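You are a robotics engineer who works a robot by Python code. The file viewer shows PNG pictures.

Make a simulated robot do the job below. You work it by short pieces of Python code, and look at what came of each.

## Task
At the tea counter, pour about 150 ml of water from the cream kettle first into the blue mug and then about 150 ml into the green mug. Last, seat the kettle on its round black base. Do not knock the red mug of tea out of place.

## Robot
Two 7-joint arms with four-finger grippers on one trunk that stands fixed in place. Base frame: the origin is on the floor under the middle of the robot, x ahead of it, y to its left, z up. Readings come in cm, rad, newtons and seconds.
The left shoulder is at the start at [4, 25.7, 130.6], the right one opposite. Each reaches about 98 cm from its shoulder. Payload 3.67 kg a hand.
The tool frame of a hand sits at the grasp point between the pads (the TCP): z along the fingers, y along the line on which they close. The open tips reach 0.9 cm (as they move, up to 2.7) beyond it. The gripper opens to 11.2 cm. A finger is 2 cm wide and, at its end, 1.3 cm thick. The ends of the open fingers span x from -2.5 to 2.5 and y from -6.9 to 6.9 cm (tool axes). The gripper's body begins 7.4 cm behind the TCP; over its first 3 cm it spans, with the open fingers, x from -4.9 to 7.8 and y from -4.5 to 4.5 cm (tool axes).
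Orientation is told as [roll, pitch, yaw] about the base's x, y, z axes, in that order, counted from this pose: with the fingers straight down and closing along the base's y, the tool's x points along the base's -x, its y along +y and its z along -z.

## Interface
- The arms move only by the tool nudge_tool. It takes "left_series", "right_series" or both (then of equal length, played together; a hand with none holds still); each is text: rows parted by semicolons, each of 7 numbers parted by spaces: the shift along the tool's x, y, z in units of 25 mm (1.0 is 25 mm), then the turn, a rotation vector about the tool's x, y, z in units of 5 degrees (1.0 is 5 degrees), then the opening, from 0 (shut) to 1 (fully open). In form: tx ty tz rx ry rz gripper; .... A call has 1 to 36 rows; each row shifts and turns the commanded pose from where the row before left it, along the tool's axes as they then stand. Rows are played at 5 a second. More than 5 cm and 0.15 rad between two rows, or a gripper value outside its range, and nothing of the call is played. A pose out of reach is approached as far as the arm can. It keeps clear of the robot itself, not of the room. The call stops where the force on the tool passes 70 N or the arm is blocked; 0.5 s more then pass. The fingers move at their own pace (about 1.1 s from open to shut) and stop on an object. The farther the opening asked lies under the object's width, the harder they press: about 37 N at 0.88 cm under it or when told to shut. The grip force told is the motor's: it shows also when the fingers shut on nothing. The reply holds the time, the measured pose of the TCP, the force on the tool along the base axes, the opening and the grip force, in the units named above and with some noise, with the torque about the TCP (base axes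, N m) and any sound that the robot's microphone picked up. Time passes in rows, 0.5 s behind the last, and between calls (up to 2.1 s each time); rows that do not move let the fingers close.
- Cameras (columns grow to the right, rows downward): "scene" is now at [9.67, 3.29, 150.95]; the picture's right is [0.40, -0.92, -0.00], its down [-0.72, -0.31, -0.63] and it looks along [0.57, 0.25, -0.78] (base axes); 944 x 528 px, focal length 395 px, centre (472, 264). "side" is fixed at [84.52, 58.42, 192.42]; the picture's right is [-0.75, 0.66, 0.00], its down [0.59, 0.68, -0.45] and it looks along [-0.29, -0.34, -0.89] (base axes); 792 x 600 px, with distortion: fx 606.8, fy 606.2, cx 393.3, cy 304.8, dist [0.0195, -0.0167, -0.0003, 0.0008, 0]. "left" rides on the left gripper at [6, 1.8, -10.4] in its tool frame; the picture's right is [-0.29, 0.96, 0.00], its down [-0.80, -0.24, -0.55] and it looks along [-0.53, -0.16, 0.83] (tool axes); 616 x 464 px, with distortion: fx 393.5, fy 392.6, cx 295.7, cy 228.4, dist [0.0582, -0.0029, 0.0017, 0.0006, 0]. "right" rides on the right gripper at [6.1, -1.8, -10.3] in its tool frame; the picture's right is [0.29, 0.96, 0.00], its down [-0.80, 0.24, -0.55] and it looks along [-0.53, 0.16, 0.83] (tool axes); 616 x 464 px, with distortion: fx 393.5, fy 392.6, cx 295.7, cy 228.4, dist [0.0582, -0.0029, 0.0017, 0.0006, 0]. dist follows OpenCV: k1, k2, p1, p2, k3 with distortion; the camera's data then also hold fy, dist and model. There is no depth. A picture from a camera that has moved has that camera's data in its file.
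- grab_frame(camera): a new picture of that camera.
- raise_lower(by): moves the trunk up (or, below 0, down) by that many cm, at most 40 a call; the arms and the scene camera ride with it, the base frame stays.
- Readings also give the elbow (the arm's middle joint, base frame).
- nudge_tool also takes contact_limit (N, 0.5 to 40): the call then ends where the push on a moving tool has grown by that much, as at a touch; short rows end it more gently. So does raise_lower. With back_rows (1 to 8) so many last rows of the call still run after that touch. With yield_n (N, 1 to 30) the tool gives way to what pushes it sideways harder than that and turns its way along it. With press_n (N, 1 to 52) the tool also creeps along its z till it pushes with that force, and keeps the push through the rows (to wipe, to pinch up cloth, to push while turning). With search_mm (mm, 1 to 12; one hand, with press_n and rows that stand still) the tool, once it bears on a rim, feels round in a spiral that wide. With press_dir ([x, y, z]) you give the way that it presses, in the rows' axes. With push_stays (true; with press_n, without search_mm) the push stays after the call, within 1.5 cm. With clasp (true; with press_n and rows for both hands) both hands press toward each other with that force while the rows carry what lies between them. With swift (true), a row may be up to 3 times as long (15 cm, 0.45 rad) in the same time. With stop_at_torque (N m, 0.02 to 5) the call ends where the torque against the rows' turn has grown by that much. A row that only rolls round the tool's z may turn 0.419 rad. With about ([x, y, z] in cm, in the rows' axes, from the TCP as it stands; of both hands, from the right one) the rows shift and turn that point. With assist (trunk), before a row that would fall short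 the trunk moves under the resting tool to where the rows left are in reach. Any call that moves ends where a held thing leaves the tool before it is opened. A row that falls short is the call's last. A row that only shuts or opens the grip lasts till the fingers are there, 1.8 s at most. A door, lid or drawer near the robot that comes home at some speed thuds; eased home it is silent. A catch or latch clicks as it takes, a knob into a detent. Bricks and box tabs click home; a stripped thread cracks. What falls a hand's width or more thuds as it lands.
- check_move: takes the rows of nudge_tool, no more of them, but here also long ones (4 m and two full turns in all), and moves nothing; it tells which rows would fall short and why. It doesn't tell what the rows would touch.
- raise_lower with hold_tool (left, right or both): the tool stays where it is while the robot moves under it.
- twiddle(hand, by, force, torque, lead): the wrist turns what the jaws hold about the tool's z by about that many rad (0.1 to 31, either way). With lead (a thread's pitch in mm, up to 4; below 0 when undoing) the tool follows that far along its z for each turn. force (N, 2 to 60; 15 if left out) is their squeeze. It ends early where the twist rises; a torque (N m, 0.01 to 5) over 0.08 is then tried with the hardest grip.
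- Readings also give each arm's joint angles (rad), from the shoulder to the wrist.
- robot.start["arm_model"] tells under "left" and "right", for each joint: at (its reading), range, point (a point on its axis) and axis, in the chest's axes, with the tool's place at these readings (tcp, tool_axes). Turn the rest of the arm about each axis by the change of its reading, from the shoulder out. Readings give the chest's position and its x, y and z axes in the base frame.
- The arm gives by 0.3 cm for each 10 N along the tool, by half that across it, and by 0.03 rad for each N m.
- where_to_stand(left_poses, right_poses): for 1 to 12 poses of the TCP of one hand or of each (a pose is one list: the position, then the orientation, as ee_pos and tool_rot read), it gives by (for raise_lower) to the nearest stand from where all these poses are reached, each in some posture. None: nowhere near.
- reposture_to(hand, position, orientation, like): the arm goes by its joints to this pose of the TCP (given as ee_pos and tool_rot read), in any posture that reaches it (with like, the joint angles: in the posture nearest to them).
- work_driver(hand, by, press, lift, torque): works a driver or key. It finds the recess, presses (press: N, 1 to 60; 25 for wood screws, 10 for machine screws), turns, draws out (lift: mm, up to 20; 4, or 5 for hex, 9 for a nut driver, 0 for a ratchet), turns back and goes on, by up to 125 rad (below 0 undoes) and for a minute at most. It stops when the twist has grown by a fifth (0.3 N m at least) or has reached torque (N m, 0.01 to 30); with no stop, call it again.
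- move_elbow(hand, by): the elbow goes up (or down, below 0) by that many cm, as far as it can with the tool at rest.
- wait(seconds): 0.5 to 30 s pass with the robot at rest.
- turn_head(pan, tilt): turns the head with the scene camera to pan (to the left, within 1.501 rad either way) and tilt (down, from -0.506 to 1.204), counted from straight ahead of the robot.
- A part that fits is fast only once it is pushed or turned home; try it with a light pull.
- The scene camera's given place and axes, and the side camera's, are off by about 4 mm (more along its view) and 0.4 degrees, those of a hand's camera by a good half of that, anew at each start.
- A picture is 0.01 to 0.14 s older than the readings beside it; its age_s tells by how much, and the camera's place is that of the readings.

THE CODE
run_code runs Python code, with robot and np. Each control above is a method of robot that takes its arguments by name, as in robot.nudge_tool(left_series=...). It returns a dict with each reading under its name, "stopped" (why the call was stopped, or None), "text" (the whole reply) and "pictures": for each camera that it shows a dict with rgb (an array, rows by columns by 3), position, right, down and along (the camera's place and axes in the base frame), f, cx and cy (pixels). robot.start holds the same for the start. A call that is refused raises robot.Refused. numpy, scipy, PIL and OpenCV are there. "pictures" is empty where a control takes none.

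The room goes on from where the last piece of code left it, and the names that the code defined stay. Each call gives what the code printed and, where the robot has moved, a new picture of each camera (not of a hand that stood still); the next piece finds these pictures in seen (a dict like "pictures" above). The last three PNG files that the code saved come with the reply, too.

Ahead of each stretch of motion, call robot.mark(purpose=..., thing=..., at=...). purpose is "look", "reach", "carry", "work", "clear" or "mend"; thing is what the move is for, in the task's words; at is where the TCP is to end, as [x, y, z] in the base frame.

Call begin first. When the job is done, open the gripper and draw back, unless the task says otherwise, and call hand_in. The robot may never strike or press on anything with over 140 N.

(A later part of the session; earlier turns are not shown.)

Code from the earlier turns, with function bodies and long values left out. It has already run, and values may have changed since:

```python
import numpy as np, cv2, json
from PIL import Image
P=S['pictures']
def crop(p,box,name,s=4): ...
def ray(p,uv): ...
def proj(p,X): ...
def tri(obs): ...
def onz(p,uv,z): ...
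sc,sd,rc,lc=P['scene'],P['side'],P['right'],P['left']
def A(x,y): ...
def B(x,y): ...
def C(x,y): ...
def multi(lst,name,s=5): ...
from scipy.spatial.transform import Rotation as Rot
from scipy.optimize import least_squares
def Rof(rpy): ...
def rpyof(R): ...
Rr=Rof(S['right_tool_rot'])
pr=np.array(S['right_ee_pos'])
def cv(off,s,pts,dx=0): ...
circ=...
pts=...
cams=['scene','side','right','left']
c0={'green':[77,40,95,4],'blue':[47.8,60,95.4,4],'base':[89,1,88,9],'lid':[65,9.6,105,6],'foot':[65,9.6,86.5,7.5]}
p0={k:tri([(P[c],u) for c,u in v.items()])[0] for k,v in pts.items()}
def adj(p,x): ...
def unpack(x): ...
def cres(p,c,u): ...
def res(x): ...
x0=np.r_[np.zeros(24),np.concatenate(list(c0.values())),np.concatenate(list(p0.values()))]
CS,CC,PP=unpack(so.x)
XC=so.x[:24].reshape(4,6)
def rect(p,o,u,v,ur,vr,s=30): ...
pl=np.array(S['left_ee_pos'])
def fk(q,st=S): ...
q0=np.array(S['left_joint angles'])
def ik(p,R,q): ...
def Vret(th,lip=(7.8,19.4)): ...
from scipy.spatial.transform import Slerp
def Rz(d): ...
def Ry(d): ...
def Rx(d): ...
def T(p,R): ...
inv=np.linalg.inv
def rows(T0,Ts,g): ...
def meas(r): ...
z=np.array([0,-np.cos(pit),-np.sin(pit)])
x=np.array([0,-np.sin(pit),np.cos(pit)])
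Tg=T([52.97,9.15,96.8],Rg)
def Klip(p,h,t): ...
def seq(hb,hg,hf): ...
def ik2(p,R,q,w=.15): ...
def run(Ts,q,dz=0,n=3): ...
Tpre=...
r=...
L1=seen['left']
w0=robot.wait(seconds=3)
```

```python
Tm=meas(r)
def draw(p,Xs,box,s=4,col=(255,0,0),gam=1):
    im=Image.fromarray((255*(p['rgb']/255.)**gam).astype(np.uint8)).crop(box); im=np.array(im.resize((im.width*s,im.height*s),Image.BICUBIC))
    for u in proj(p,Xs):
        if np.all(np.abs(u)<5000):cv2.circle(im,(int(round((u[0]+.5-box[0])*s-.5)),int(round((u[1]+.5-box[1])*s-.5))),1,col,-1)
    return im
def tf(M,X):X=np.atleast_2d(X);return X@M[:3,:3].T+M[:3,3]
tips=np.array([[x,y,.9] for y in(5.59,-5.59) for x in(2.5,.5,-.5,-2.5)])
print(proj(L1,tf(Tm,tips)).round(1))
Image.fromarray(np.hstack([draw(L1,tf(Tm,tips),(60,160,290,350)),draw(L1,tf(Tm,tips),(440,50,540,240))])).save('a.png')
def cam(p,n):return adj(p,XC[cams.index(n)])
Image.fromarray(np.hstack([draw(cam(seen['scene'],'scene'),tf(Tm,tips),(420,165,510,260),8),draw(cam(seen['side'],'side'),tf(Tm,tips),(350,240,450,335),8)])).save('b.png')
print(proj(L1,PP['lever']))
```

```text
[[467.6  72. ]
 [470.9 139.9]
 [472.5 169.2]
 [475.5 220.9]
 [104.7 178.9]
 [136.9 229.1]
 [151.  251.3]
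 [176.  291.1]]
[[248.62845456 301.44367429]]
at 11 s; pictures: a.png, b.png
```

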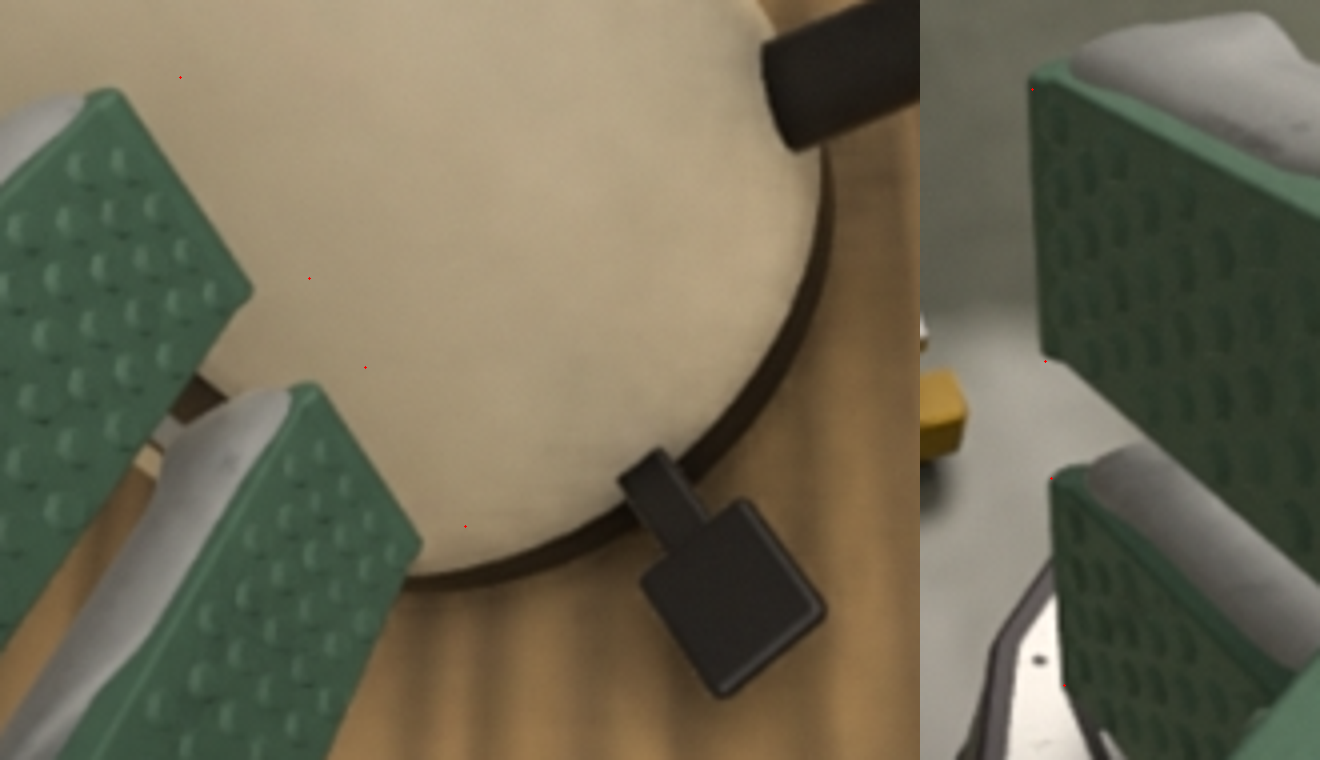

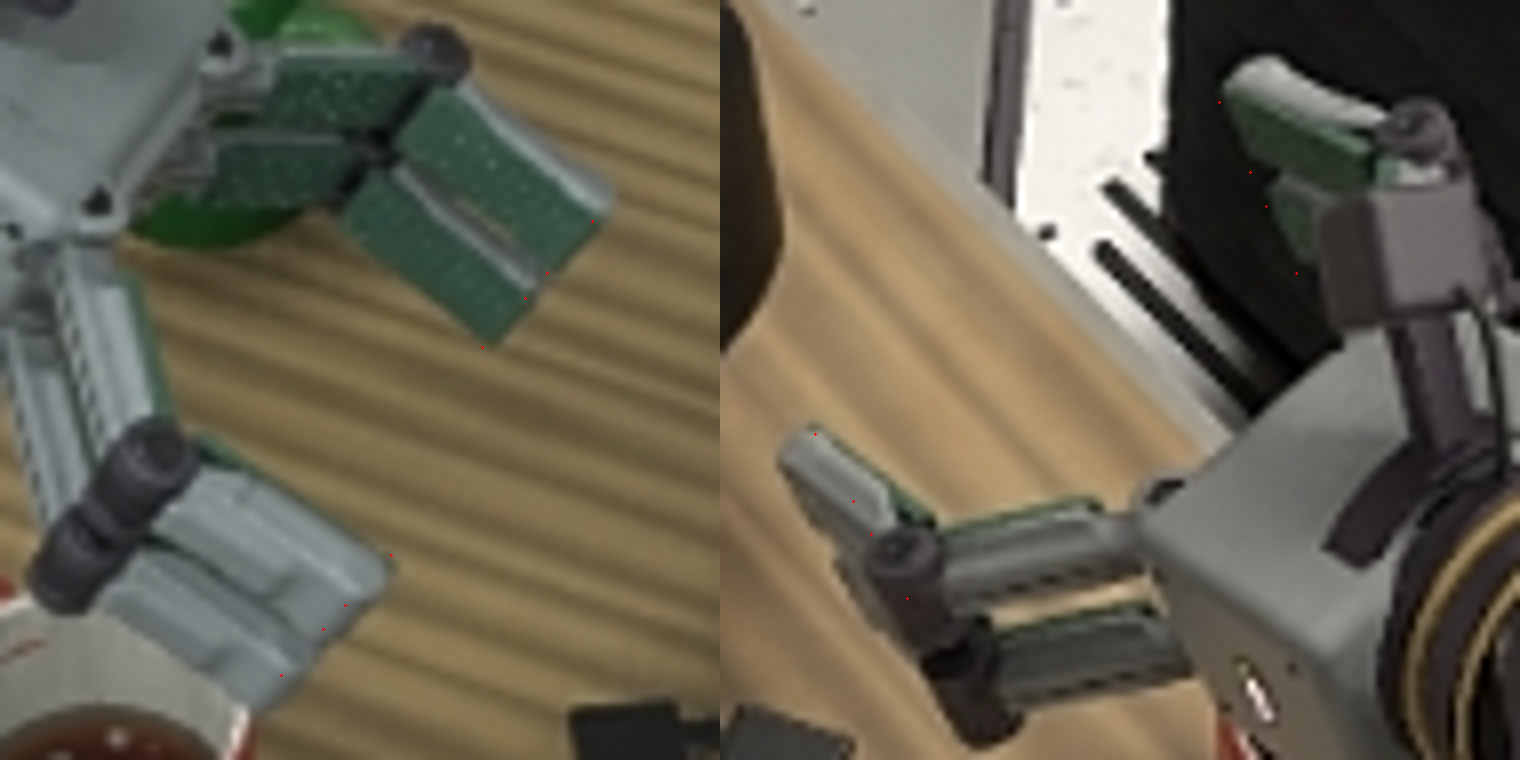

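```python
def adjl(p,x):
    q=dict(p);M=np.c_[p['right'],p['down'],p['along']];M2=M@Rot.from_rotvec(x[3:]).as_matrix()
    q['position']=p['position']+M@x[:3];q['right'],q['down'],q['along']=M2.T;return q
views={'scene':(P['scene'],0),'side':(P['side'],1),'right':(P['right'],2),'left':(P['left'],3),'L1':(L1,3),'sc1':(seen['scene'],0)}
tp=np.array([[x,y,.88] for y in(5.6,-5.6) for x in(2.48,.52,-.52,-2.48)])
known=[]
for i,u in enumerate([(467.3,69.3),(470,137.5),(472.3,168.5),(476,221.5),(89.5,182.3),(123,232),(139,255.7),(165.2,295.7)]):known.append(('L1',tf(Tm,tp[i])[0],u,1.5))
for i,u in enumerate([(484,181),(452,230),(437,254),(412,292)]):known.append(('right',tf(T(pr,Rr),tp[i])[0],u,2.))
for i,u in [(4,(603,222)),(7,(492,348)),(6,(536,298))]:known.append(('sc1',tf(Tm,tp[i])[0],cv((420,165),8,[u])[0],.7))
for i,u in [(0,(1224,93)),(2,(1270,195)),(4,(819,426))]:known.append(('side',tf(Tm,tp[i])[0],cv((350,240),8,[u],720)[0],.7))
pts['lever']['L1']=cv((60,160),4,[(733,596)])[0]
circ['foot']['L1']=cv((60,160),4,[(834,200),(812,320),(760,420),(600,545),(500,582),(430,590)])
def unpack(x):
    cs={c:adjl(p,x[6*i:6*i+6]) for c,(p,i) in views.items()};n=24
    cc={k:x[n+4*i:n+4*i+4] for i,k in enumerate(c0)};n+=4*len(c0)
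    pp={k:x[n+3*i:n+3*i+3] for i,k in enumerate(p0)}
    return cs,cc,pp
def res2(x):
    cs,_,_=unpack(x)
    return np.r_[res(x),np.concatenate([(proj(cs[c],X)[0]-u)/s for c,X,u,s in known])]
so=least_squares(res2,x0,loss='soft_l1');CS,CC,PP=unpack(so.x);XC=so.x[:24].reshape(4,6)
print(np.sqrt(np.mean(so.fun**2)));print(XC.round(4));print(so.fun[-36:].round(1))
for k in CC:print(k,CC[k].round(2))
for k in PP:print(k,PP[k].round(2))
def cam(p,n):return adjl(p,XC[cams.index(n)])
Image.fromarray(np.hstack([rect(CS[c],[0,9.25,0],[1,0,0],[0,0,1],(50,62),(85,108)) for c in('L1','side','right')]+[rect(CS['scene'],[53.3,0,0],[0,1,0],[0,0,1],(5,14),(85,108))])).save('a.png')
```

```text
0.8401945127673909
[[-0.109   0.0296  0.3541 -0.0049  0.004  -0.0069]
 [-0.2239  0.0968  0.0267 -0.002  -0.0013 -0.0024]
 [ 0.169  -0.1122  0.0867 -0.0025  0.0008  0.0007]
 [ 0.1924 -0.0774  0.4509 -0.0002  0.0023  0.003 ]]
[-0.3 -0.5  0.2  0.4 -0.2  0.9 -0.5  0.5 -0.  -0.9  0.4 -0.1  0.2 -0.1  0.3 -0.1 -0.3 -0.2 -0.1 -0.   0.1 -0.5  0.3 -0.1 -1.  -0.3 -0.8 -0.2 -1.1
  0.1 -0.4 -0.4 -0.3 -0.  -0.4 -0.5]
green [77.56 40.2  94.46  3.91]
blue [47.93 59.98 94.5   3.99]
base [90.58  2.21 87.29  8.85]
lid [ 65.64   9.52 104.67   5.89]
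foot [65.62  9.54 85.22  7.78]
knob [ 66.89   9.59 107.15]
spout [ 73.6    9.72 104.45]
lever [59.96 19.2  87.26]
lidc1 [ 70.02   5.76 104.76]
lidc2 [ 69.86  13.65 104.85]
h1 [ 59.48   8.17 104.76]
h2 [ 59.39  11.01 104.77]
at 11 s; pictures: a.png
```

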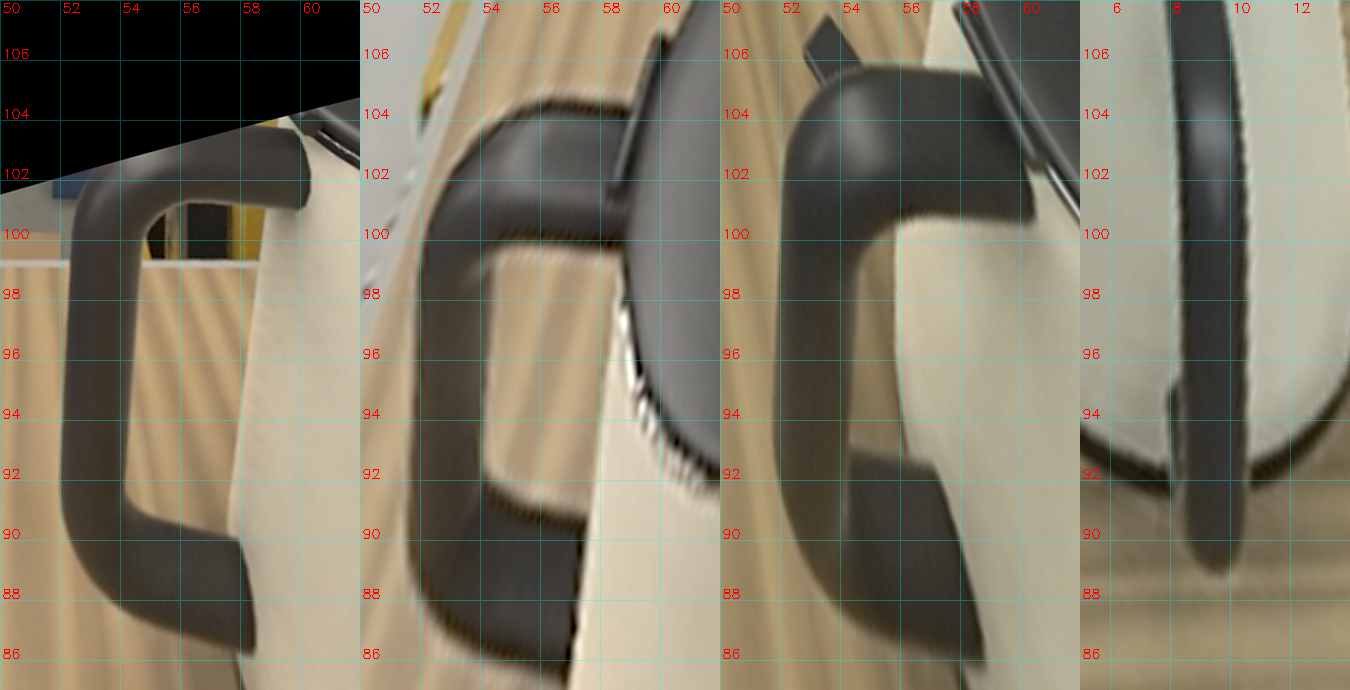

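```python
K0=T([65.63,9.53,85.0],Rz(1.0))
LIP=(inv(K0)@np.r_[PP['spout'],1])[:3];LIP[1]=0
KP={k:tf(inv(K0),v)[0] for k,v in PP.items()}
Rg=Rz(1.)@Ry(3.1)@np.c_[x,np.cross(z,x),z]
Tg=T([53.28,9.45,96.7],Rg)@T([0,0,.3],np.eye(3));G=inv(K0)@Tg
def ease(n):s=np.linspace(0,1,n+1)[1:];return s*s*(3-2*s)
def interp(Ta,Tb,ss):
    sl=Slerp([0,1],Rot.from_matrix([Ta[:3,:3],Tb[:3,:3]]));return [T(Ta[:3,3]*(1-s)+Tb[:3,3]*s,sl(min(1,s)).as_matrix()) for s in ss]
Tcmd=Tpre.copy()
def show(r):
    print('stopped',r['stopped']);print('\n'.join(l for l in r['text'].split('\n') if not l.startswith(('right','chest axes','head','trunk'))))
def go(Ts,g,**kw):
    global Tcmd,r
    r=robot.nudge_tool(left_series=rows(Tcmd,Ts,g),**kw);Tcmd=Ts[-1].copy();show(r)
    M=meas(r);print('err',(M[:3,3]-Tcmd[:3,3]).round(2),np.degrees(Rot.from_matrix(M[:3,:3]@Tcmd[:3,:3].T).as_rotvec()).round(2));return r
robot.mark(purpose='reach',thing='cream kettle',at=Tg[:3,3].tolist())
go(interp(Tcmd,Tg,ease(14)),.42);
```

```text
stopped None
t: 14.0
left_ee_pos: [53.11, 9.12, 96.55]
left_tool_rot: [0.112, 1.081, 1.689]
left_wrist_force: [0.1, 0.0, -0.2]
left_torque: [-0.03, 0.03, -0.03]
left_opening: 4.66
left_grasp_force: 0.0
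left_joint angles: [0.543, 0.834, -0.813, 1.717, -1.192, 1.014, -1.211]
left_elbow: [19.15, 49.95, 109.95]
left joints allow a turn about the tool's z of: [1.745, -5.236]
chest position: [0.73, 0.11, 130.53]
err [-0.17 -0.07 -0.01] [-0.08 -0.09  0.11]
at 14 s; pictures: scene, left, side
```

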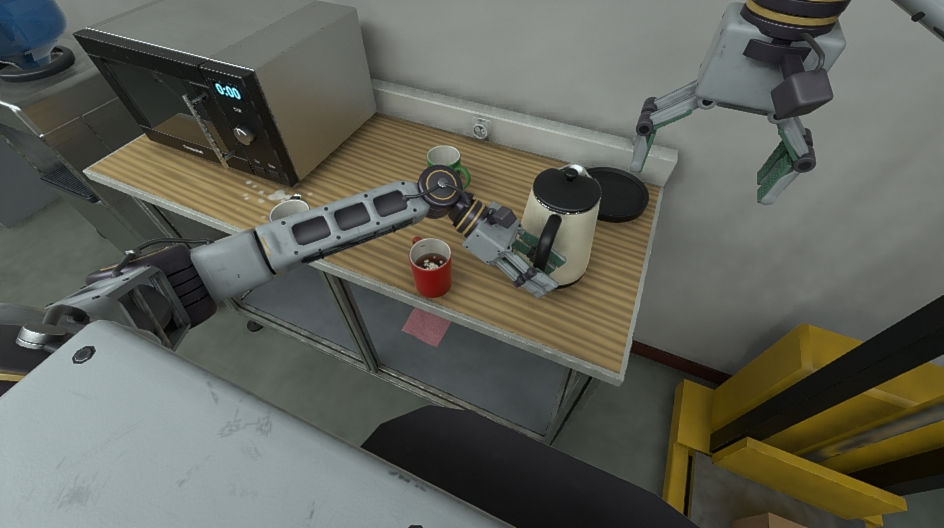

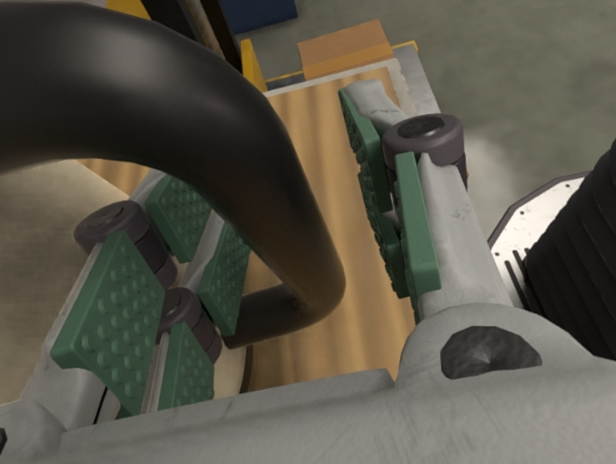

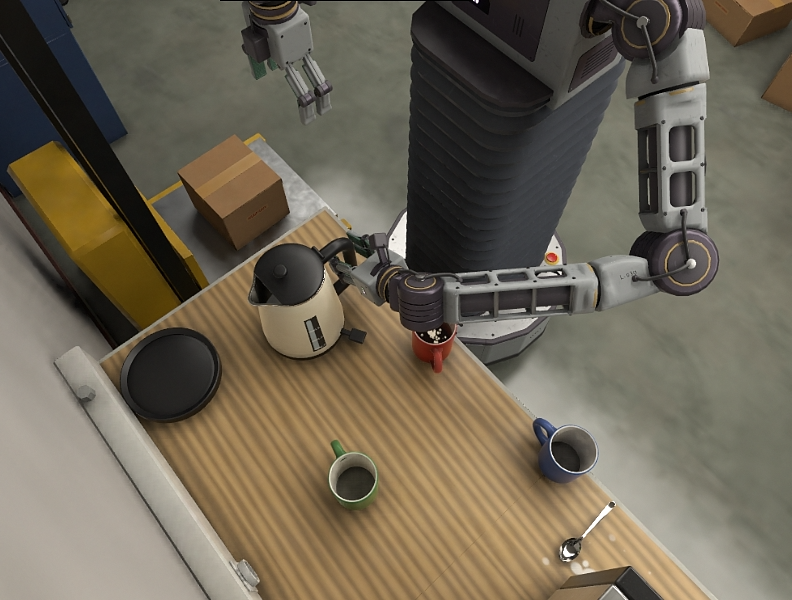

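```python
L2=seen['left'];T2=meas(r)
Tn=T([.15,0,0],np.eye(3))@Tcmd
go([Tn]*5,[.3,.2,0,0,0]);
```

```text
stopped None
t: 15.5
left_ee_pos: [53.21, 9.19, 96.54]
left_tool_rot: [0.12, 1.083, 1.697]
left_wrist_force: [-0.6, 0.0, 0.1]
left_mean force: [0.33, -0.45, -0.11]
left_torque: [0.08, -0.01, 0.19]
left_opening: 2.23
left_grasp_force: 36.4
left_joint angles: [0.548, 0.829, -0.815, 1.709, -1.19, 1.019, -1.211]
left_elbow: [19.19, 49.86, 109.59]
left joints allow a turn about the tool's z of: [1.745, -5.236]
chest position: [0.75, 0.11, 130.53]
err [-0.22  0.   -0.02] [-0.22  0.11  0.16]
at 16 s; pictures: scene, left, side
```

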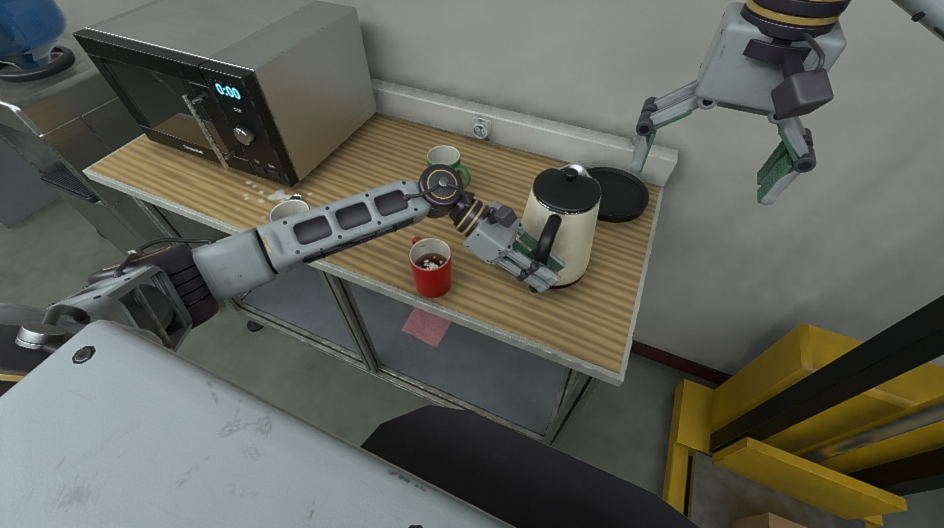

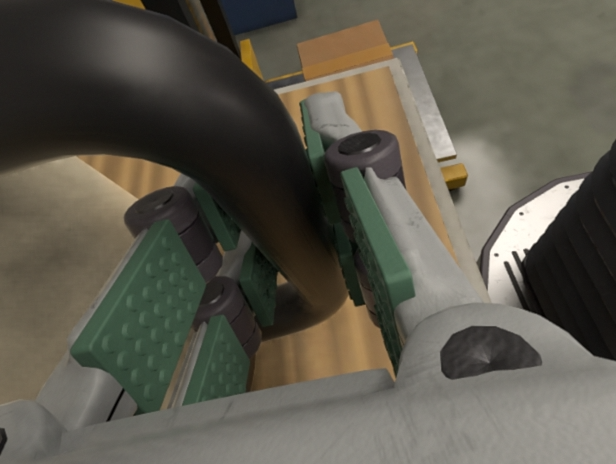

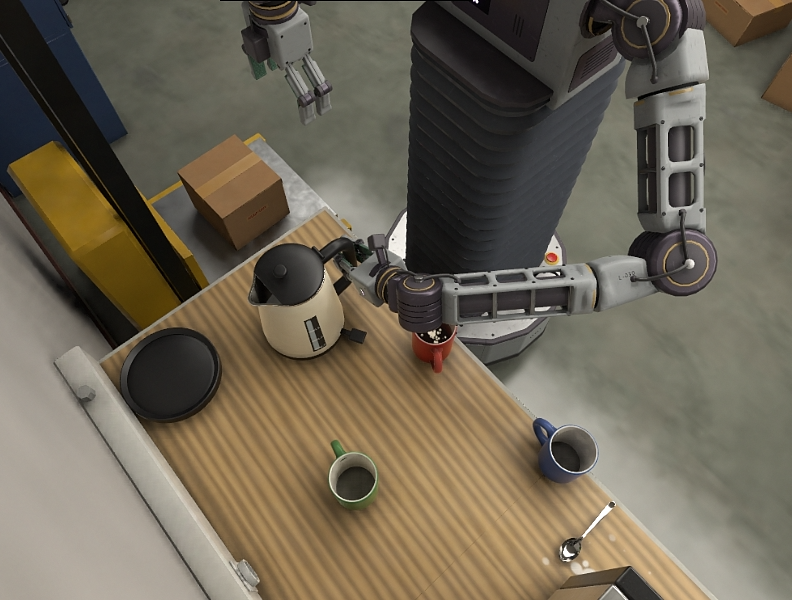

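```python
L3=seen['left'];T3=meas(r);G0=inv(K0)@T3
robot.mark(purpose='carry',thing='cream kettle',at=[42,43,114])
Tn=T(Tcmd[:3,3]+[0,0,5],Ry(-2.5)@Tcmd[:3,:3])
go(interp(Tcmd,Tn,ease(8))+[Tn]*8,0);
```

```text
stopped None
t: 18.8
left_ee_pos: [53.51, 9.05, 101.6]
left_tool_rot: [0.023, 1.085, 1.608]
left_wrist_force: [-0.1, 0.3, -12.0]
left_mean force: [0.09, 0.0, -12.86]
left_torque: [-0.06, 1.45, 0.0]
left_opening: 2.23
left_grasp_force: 36.4
left_joint angles: [0.59, 0.869, -0.785, 1.794, -1.196, 1.021, -1.143]
left_elbow: [19.59, 51.1, 111.51]
left joints allow a turn about the tool's z of: [1.92, -4.363]
chest position: [0.77, 0.15, 130.42]
err [ 0.08 -0.14  0.04] [-0.13  0.01 -0.03]
at 19 s; pictures: scene, left, side
```

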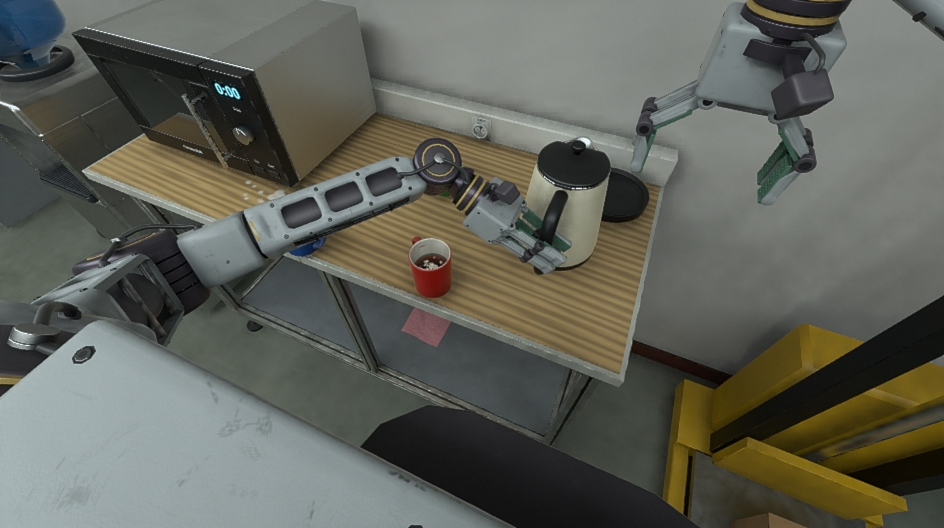

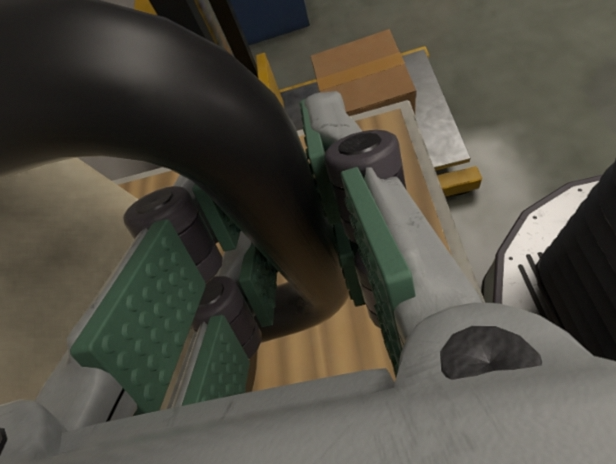

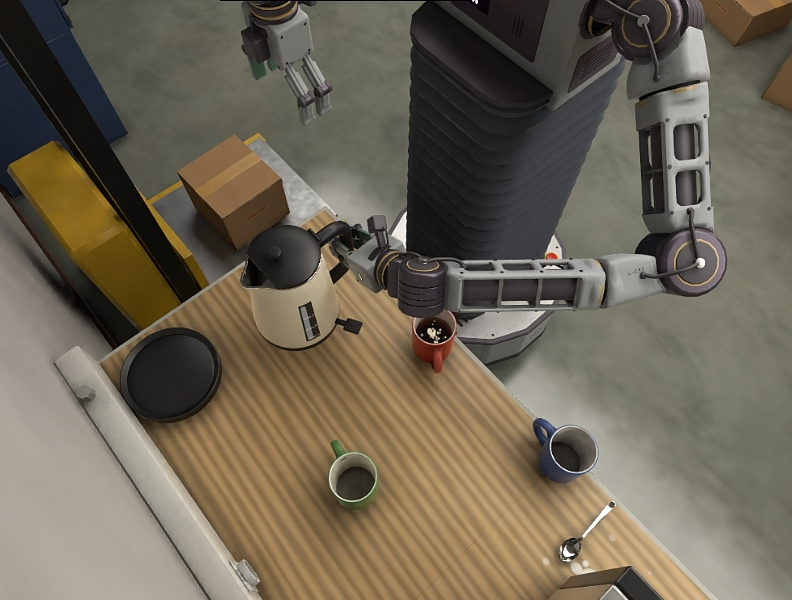

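```python
L4=seen['left']
an=np.linspace(0,2*np.pi,48,endpoint=False)
def circle(c,rad,z=None):return np.c_[c[0]+rad*np.cos(an),c[1]+rad*np.sin(an),np.full(len(an),c[2] if z is None else z)]
KM=np.vstack([circle([0,0,19.67],5.89),circle([0,0,.22],7.78),list(KP.values())])
def overlay(K,pics=None,name='a.png',extra=None,h=75,s=5):
    pics=pics or seen;ims=[]
    for n in('scene','side'):
        p=cam(pics[n],n);X=tf(K,KM);c=proj(p,tf(K,[2,0,12]))[0].astype(int)
        if extra is not None:X=np.vstack([X,extra])
        ims.append(draw(p,X,(c[0]-h,c[1]-h,c[0]+h,c[1]+h),s,gam=.8))
    Image.fromarray(np.hstack(ims)).save(name)
G=G0.copy();Know=meas(r)@inv(G);overlay(Know)
KS=np.vstack([circle([0,0,zz],7.85-zz*1.9/19.6) for zz in np.linspace(0,19.6,21)]+[circle([0,0,0],rr) for rr in(2,4,6)]+[circle(KP['lever'],1.7),np.linspace([6.5,0,14],LIP,10)])
RED=np.array([49.95,29.3,94.5]);BL=CC['blue'][:3].copy();GR=CC['green'][:3].copy()
def dcyl(X,c,rad):
    a=np.hypot(X[:,0]-c[0],X[:,1]-c[1])-rad;b=X[:,2]-c[2]
    return np.where((a<0)&(b<0),np.maximum(a,b),np.hypot(np.maximum(a,0),np.maximum(b,0))).min()
def clear(K):
    X=tf(K,KS)
    return np.round([min(dcyl(X,RED,4),dcyl(X,RED+[3,5,-.7],1.7)),min(dcyl(X,BL,4),dcyl(X,BL+[0,-5.8,-.7],1.7)),min(dcyl(X,GR,4),dcyl(X,GR+[-1.5,-5.6,-.7],1.7)),X[:,2].min()-85],1)
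from scipy.interpolate import PchipInterpolator,CubicSpline
def par(K):
    e=Rot.from_matrix(K[:3,:3]).as_euler('ZYX',degrees=True);return np.r_[tf(K,LIP)[0],e]
def Kpar(v):R=Rot.from_euler('ZYX',v[3:],degrees=True).as_matrix();return T(v[:3]-R@LIP,R)
def path(keys,ts,ss):f=PchipInterpolator(ts,np.array(keys,float));return [Kpar(f(s)) for s in ss]
def report(Ks):
    Tp=Tcmd
    for K in Ks:
        Tn=K@G;D=inv(Tp)@Tn;Tp=Tn
        print(par(K).round(1),Tn[:3,3].round(1),clear(K),np.linalg.norm(D[:3,3]).round(1),np.degrees(Rot.from_matrix(D[:3,:3]).magnitude()).round(1))
hb=72;ub=np.array([np.cos(np.radians(hb)),np.sin(np.radians(hb)),0])
k0=par(Tcmd@inv(G));print(k0)
keys=[k0,[72.5,20,117.5,16,2,0],[65,40,116,45,16,0],[54,53.5,109.5,65,35,0],np.r_[BL-1.5*ub+[0,0,8],hb,50,0]]
Ks=path(keys,[0,.25,.55,.8,1],ease(32));report(Ks)
print(robot.check_move(left_series=rows(Tcmd,[K@G for K in Ks],0))['text'])
```

```text
[ 73.4349357    9.57505726 110.39205116   0.83745477  -2.61549395   0.18564112]
[ 73.4   9.7 110.5   1.   -2.6   0.2] [ 53.4   9.2 101.7] [ 8.9 33.7 17.3  5.4] 0.1 0.1
[ 73.4   9.9 110.9   1.3  -2.5   0.2] [ 53.4   9.4 102.1] [ 8.8 33.6 17.1  5.7] 0.4 0.4
[ 73.4  10.4 111.5   2.   -2.4   0.2] [ 53.4   9.6 102.7] [ 8.5 33.2 16.8  6.4] 0.7 0.6
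[ 73.4  11.  112.2   2.9  -2.2   0.1] [ 53.4   9.9 103.5] [ 8.  32.8 16.4  7.2] 0.9 0.9
[ 73.4  11.8 113.2   4.1  -2.    0.1] [ 53.3  10.3 104.6] [ 7.5 32.2 15.8  8.2] 1.1 1.2
[ 73.3  12.8 114.2   5.5  -1.5   0.1] [ 53.2  10.7 105.7] [ 7.  31.6 15.2  9.3] 1.3 1.5
[ 73.2  14.  115.2   7.3  -1.    0.1] [ 53.1  11.3 107. ] [ 6.7 30.8 14.5 10.5] 1.4 1.9
[ 73.   15.5 116.2   9.5  -0.3   0. ] [ 53.   12.  108.2] [ 6.5 29.9 13.8 11.7] 1.4 2.2
[ 72.8  17.2 117.   11.9   0.6   0. ] [ 52.8  12.8 109.3] [ 6.5 29.  13.2 12.5] 1.4 2.6
[ 72.6  19.1 117.4  14.7   1.5   0. ] [ 52.7  13.8 110.1] [ 6.6 27.9 12.4 13. ] 1.2 2.9
[ 72.3  21.3 117.5  17.8   2.7   0. ] [ 52.6  14.8 110.5] [ 6.5 26.6 11.5 13.1] 1.1 3.3
[ 71.7  23.9 117.4  21.6   4.1   0. ] [ 52.3  16.1 111. ] [ 5.9 25.1 10.7 13. ] 1.4 4.1
[ 70.7  26.9 117.3  26.    6.    0. ] [ 51.8  17.5 111.5] [ 5.  23.5 10.1 12.9] 1.6 4.7
[ 69.5  30.2 117.   30.7   8.1  -0. ] [ 51.3  19.2 112.1] [ 4.8 22.   9.9 12.8] 1.8 5.2
[ 68.1  33.5 116.7  35.6  10.5   0. ] [ 50.7  20.9 112.7] [ 4.9 20.4 10.2 12.6] 1.9 5.4
[ 66.6  36.8 116.4  40.3  13.1   0. ] [ 50.2  22.7 113.3] [ 4.9 18.1 10.9 12.5] 2.0 5.4
[ 65.1  39.8 116.   44.7  15.8   0. ] [ 49.7  24.4 114. ] [ 4.9 16.  11.9 12.3] 1.9 5.1
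[ 63.4  42.6 115.4  48.9  18.8  -0. ] [ 49.1  26.1 114.5] [ 4.7 14.1 13.2 12. ] 1.9 5.1
[ 61.4  45.4 114.4  53.   22.1  -0. ] [ 48.3  27.9 114.8] [ 4.3 12.3 14.6 11.4] 2.0 5.3
[ 59.2  48.  113.2  57.   25.7   0. ] [ 47.5  29.7 114.9] [ 3.8 10.7 16.  10.7] 2.0 5.3
[ 57.2  50.4 111.8  60.4  29.2  -0. ] [ 46.6  31.5 114.9] [ 3.3  9.4 17.3  9.9] 2.0 4.9
[ 55.3  52.3 110.5  63.2  32.5  -0. ] [ 45.7  33.1 114.8] [ 3.   8.3 18.6  9.2] 1.8 4.4
[ 53.7  53.7 109.3  65.3  35.5  -0. ] [ 45.   34.4 114.7] [ 2.7  7.4 19.7  8.5] 1.5 3.7
[ 52.4  54.9 108.1  67.   38.3   0. ] [ 44.4  35.6 114.6] [ 2.6  6.7 20.6  7.9] 1.4 3.2
[ 51.2  55.9 107.   68.5  40.8   0. ] [ 43.8  36.7 114.4] [ 2.7  6.1 21.4  7.4] 1.3 2.9
[ 50.2  56.8 106.   69.6  43.1  -0. ] [ 43.3  37.7 114.1] [ 2.9  5.6 22.2  6.8] 1.1 2.5
[ 49.4  57.4 105.   70.5  45.1   0. ] [ 42.8  38.5 113.8] [ 3.1  5.1 22.8  6.3] 1.0 2.2
[ 48.7  57.9 104.1  71.1  46.8  -0. ] [ 42.4  39.2 113.6] [ 3.4  4.7 23.3  5.9] 0.8 1.8
[ 48.2  58.2 103.5  71.5  48.2  -0. ] [ 42.1  39.7 113.4] [ 3.6  4.5 23.7  5.6] 0.6 1.4
[ 47.8  58.4 102.9  71.8  49.2   0. ] [ 41.9  40.  113.2] [ 3.8  4.3 24.   5.3] 0.5 1.0
[ 47.5  58.5 102.6  72.   49.8  -0. ] [ 41.7  40.2 113.1] [ 3.9  4.2 24.2  5.1] 0.3 0.6
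[ 47.5  58.6 102.5  72.   50.    0. ] [ 41.7  40.3 113. ] [ 3.9  4.1 24.3  5.1] 0.1 0.2
every row is in reach
at 19 s; pictures: scene, side, a.png
```

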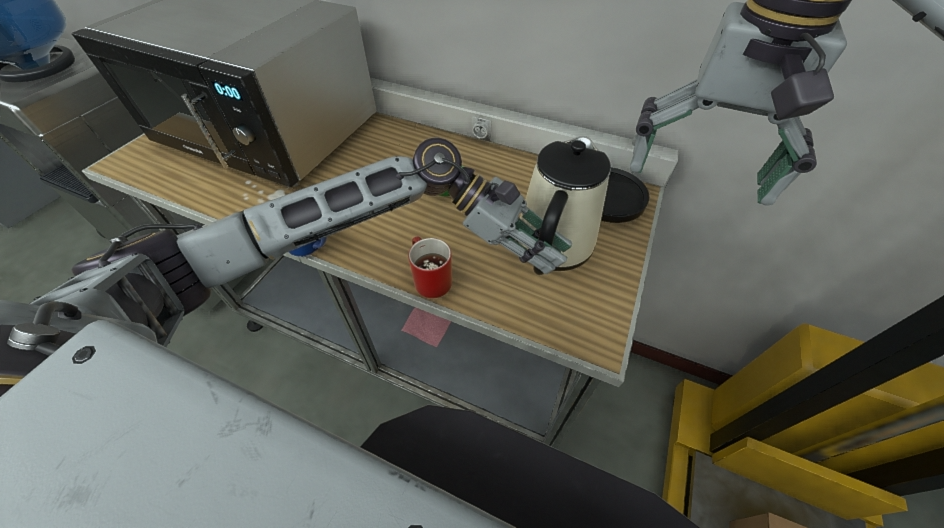

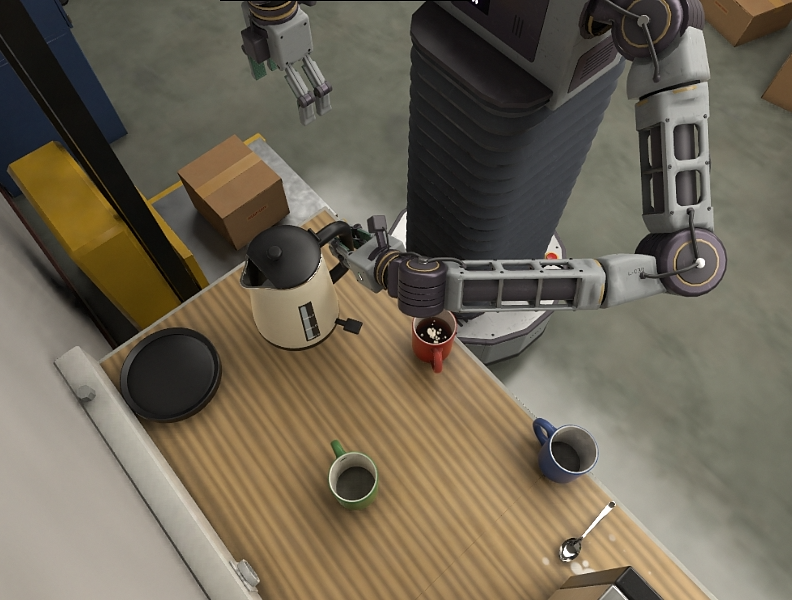

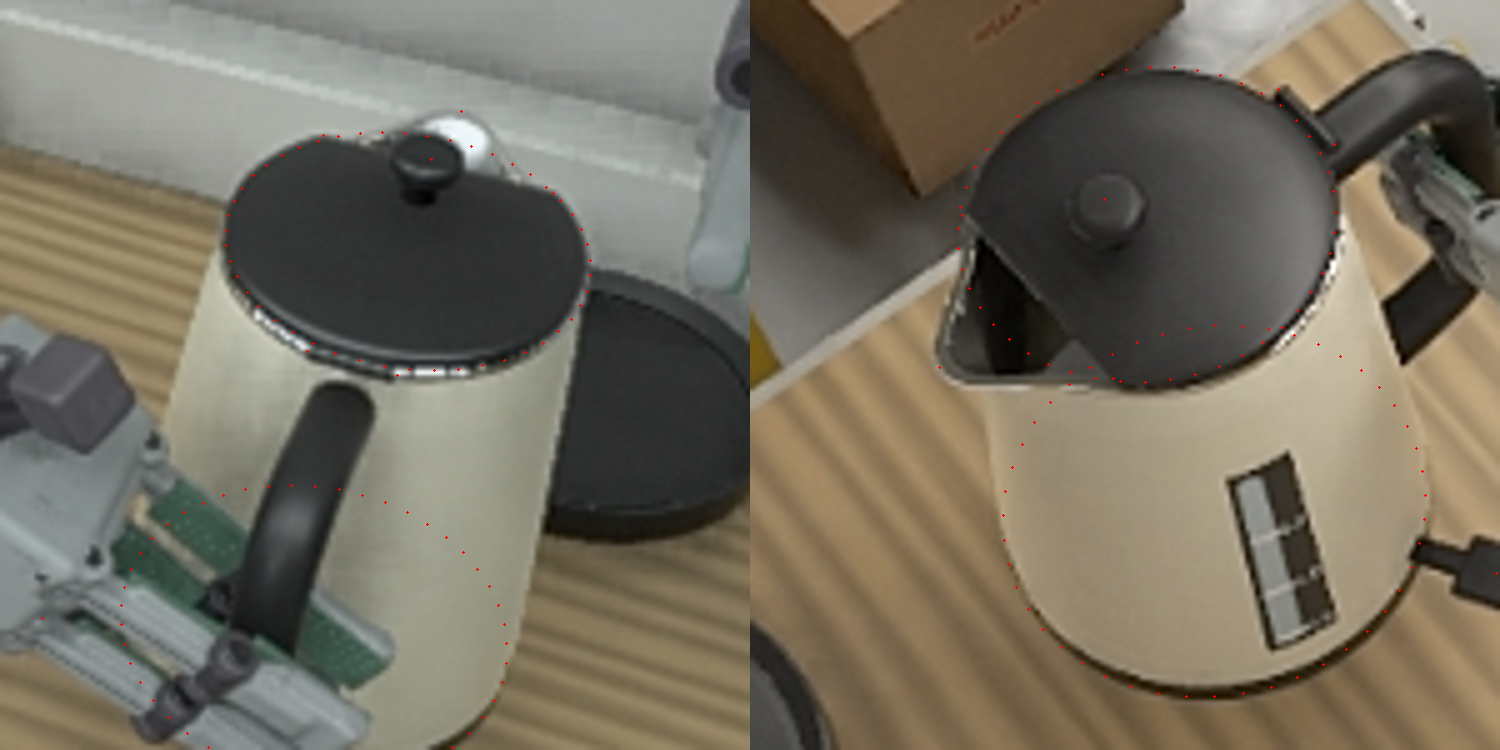

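```python
keys=[k0,[72.5,20,118,16,2,0],[65,41,117,45,16,0],[54,54.5,111.3,65,35,0],np.r_[BL-1.2*ub+[0,0,8],hb,52,0]]
Ks=path(keys,[0,.25,.55,.8,1],ease(34));print(np.min([clear(K) for K in Ks],0))
robot.mark(purpose='carry',thing='cream kettle',at=(Ks[-1]@G)[:3,3].tolist())
go([K@G for K in Ks],0);overlay(meas(r)@inv(G),r['pictures'],extra=circle(BL,3.99),h=90,s=4)
```

```text
[ 4.2  4.3 10.   5.4]
stopped None
t: 26.5
left_ee_pos: [41.93, 40.87, 113.72]
left_tool_rot: [1.256, 0.532, -2.459]
left_wrist_force: [0.0, -0.6, -12.5]
left_torque: [-0.43, 0.08, 0.04]
left_opening: 2.23
left_grasp_force: 37.0
left_joint angles: [1.054, 2.138, -1.532, 2.278, 0.215, 0.562, -1.037]
left_elbow: [-9.84, 57.16, 138.69]
left joints allow a turn about the tool's z of: [2.967, -4.712]
chest position: [0.54, 0.41, 130.48]
err [ 0.06 -0.06  0.02] [ 0.14 -0.19 -0.26]
at 27 s; pictures: scene, left, side, a.png
```

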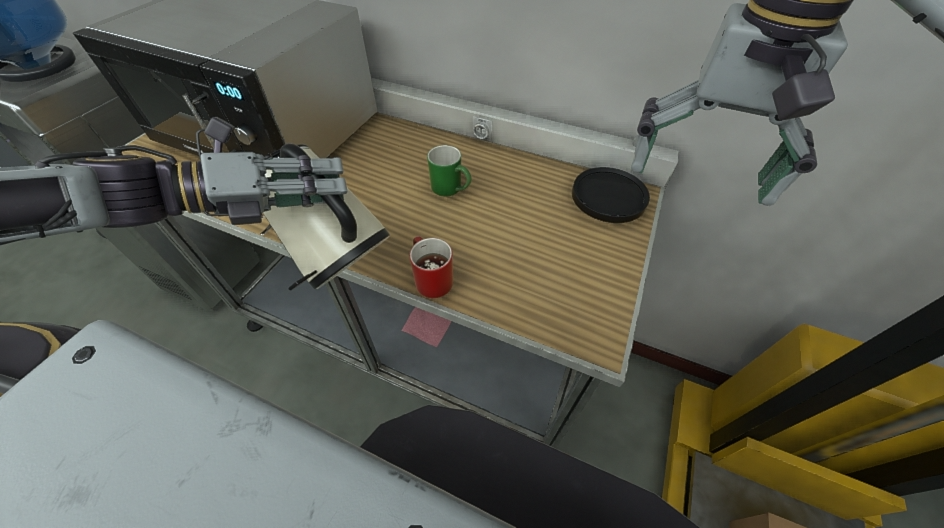

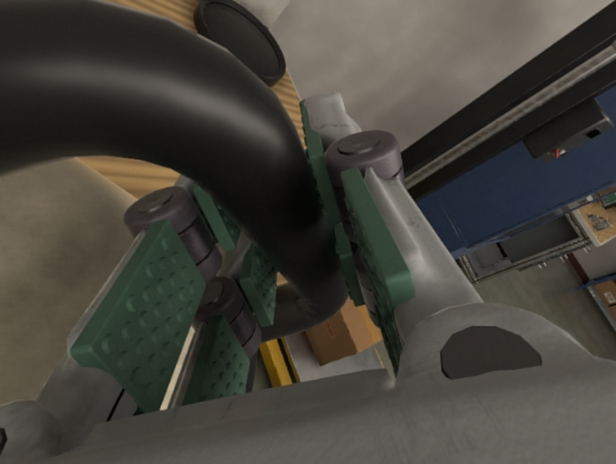

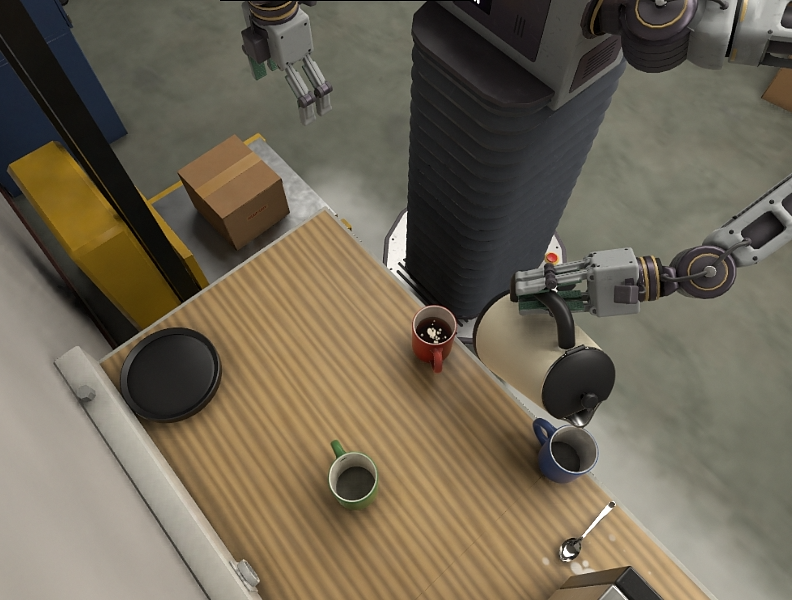

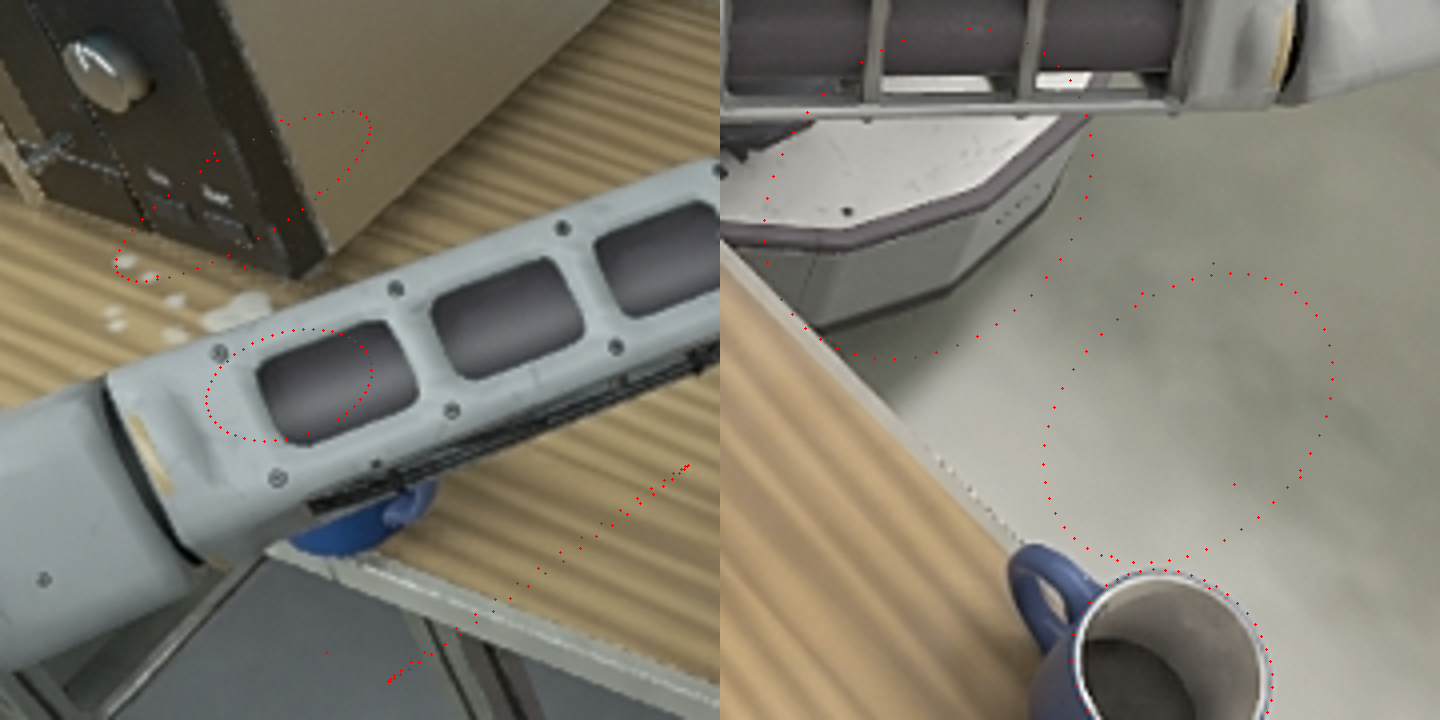

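```python
overlay(meas(r)@inv(G),seen,extra=circle(BL,3.99),h=90,s=4)
def grab(n='side',k=6):
    fr=[robot.grab_frame(camera=n)['pictures'][n] for i in range(k)]
    p=cam(fr[-1],n);p['rgb']=np.mean([f['rgb'] for f in fr],0).round().astype(np.uint8);return p
w=robot.wait(seconds=4);show(w)
p=grab();g=dict(p);g['rgb']=(255*(p['rgb']/255.)**.7).astype(np.uint8);crop(g,(525,380,625,490),'b.png',8)
```

```text
stopped None
t: 30.5
left_ee_pos: [41.93, 40.89, 113.72]
left_tool_rot: [1.253, 0.53, -2.457]
left_wrist_force: [-0.4, 0.3, -13.0]
left_mean force: [0.03, 0.01, -13.07]
left_torque: [-0.42, 0.07, 0.01]
left_opening: 2.23
left_grasp_force: 36.7
left_joint angles: [1.054, 2.138, -1.531, 2.276, 0.215, 0.564, -1.037]
left_elbow: [-9.84, 57.16, 138.69]
chest position: [0.54, 0.4, 130.48]
at 31 s; pictures: scene, side, a.png, b.png
```

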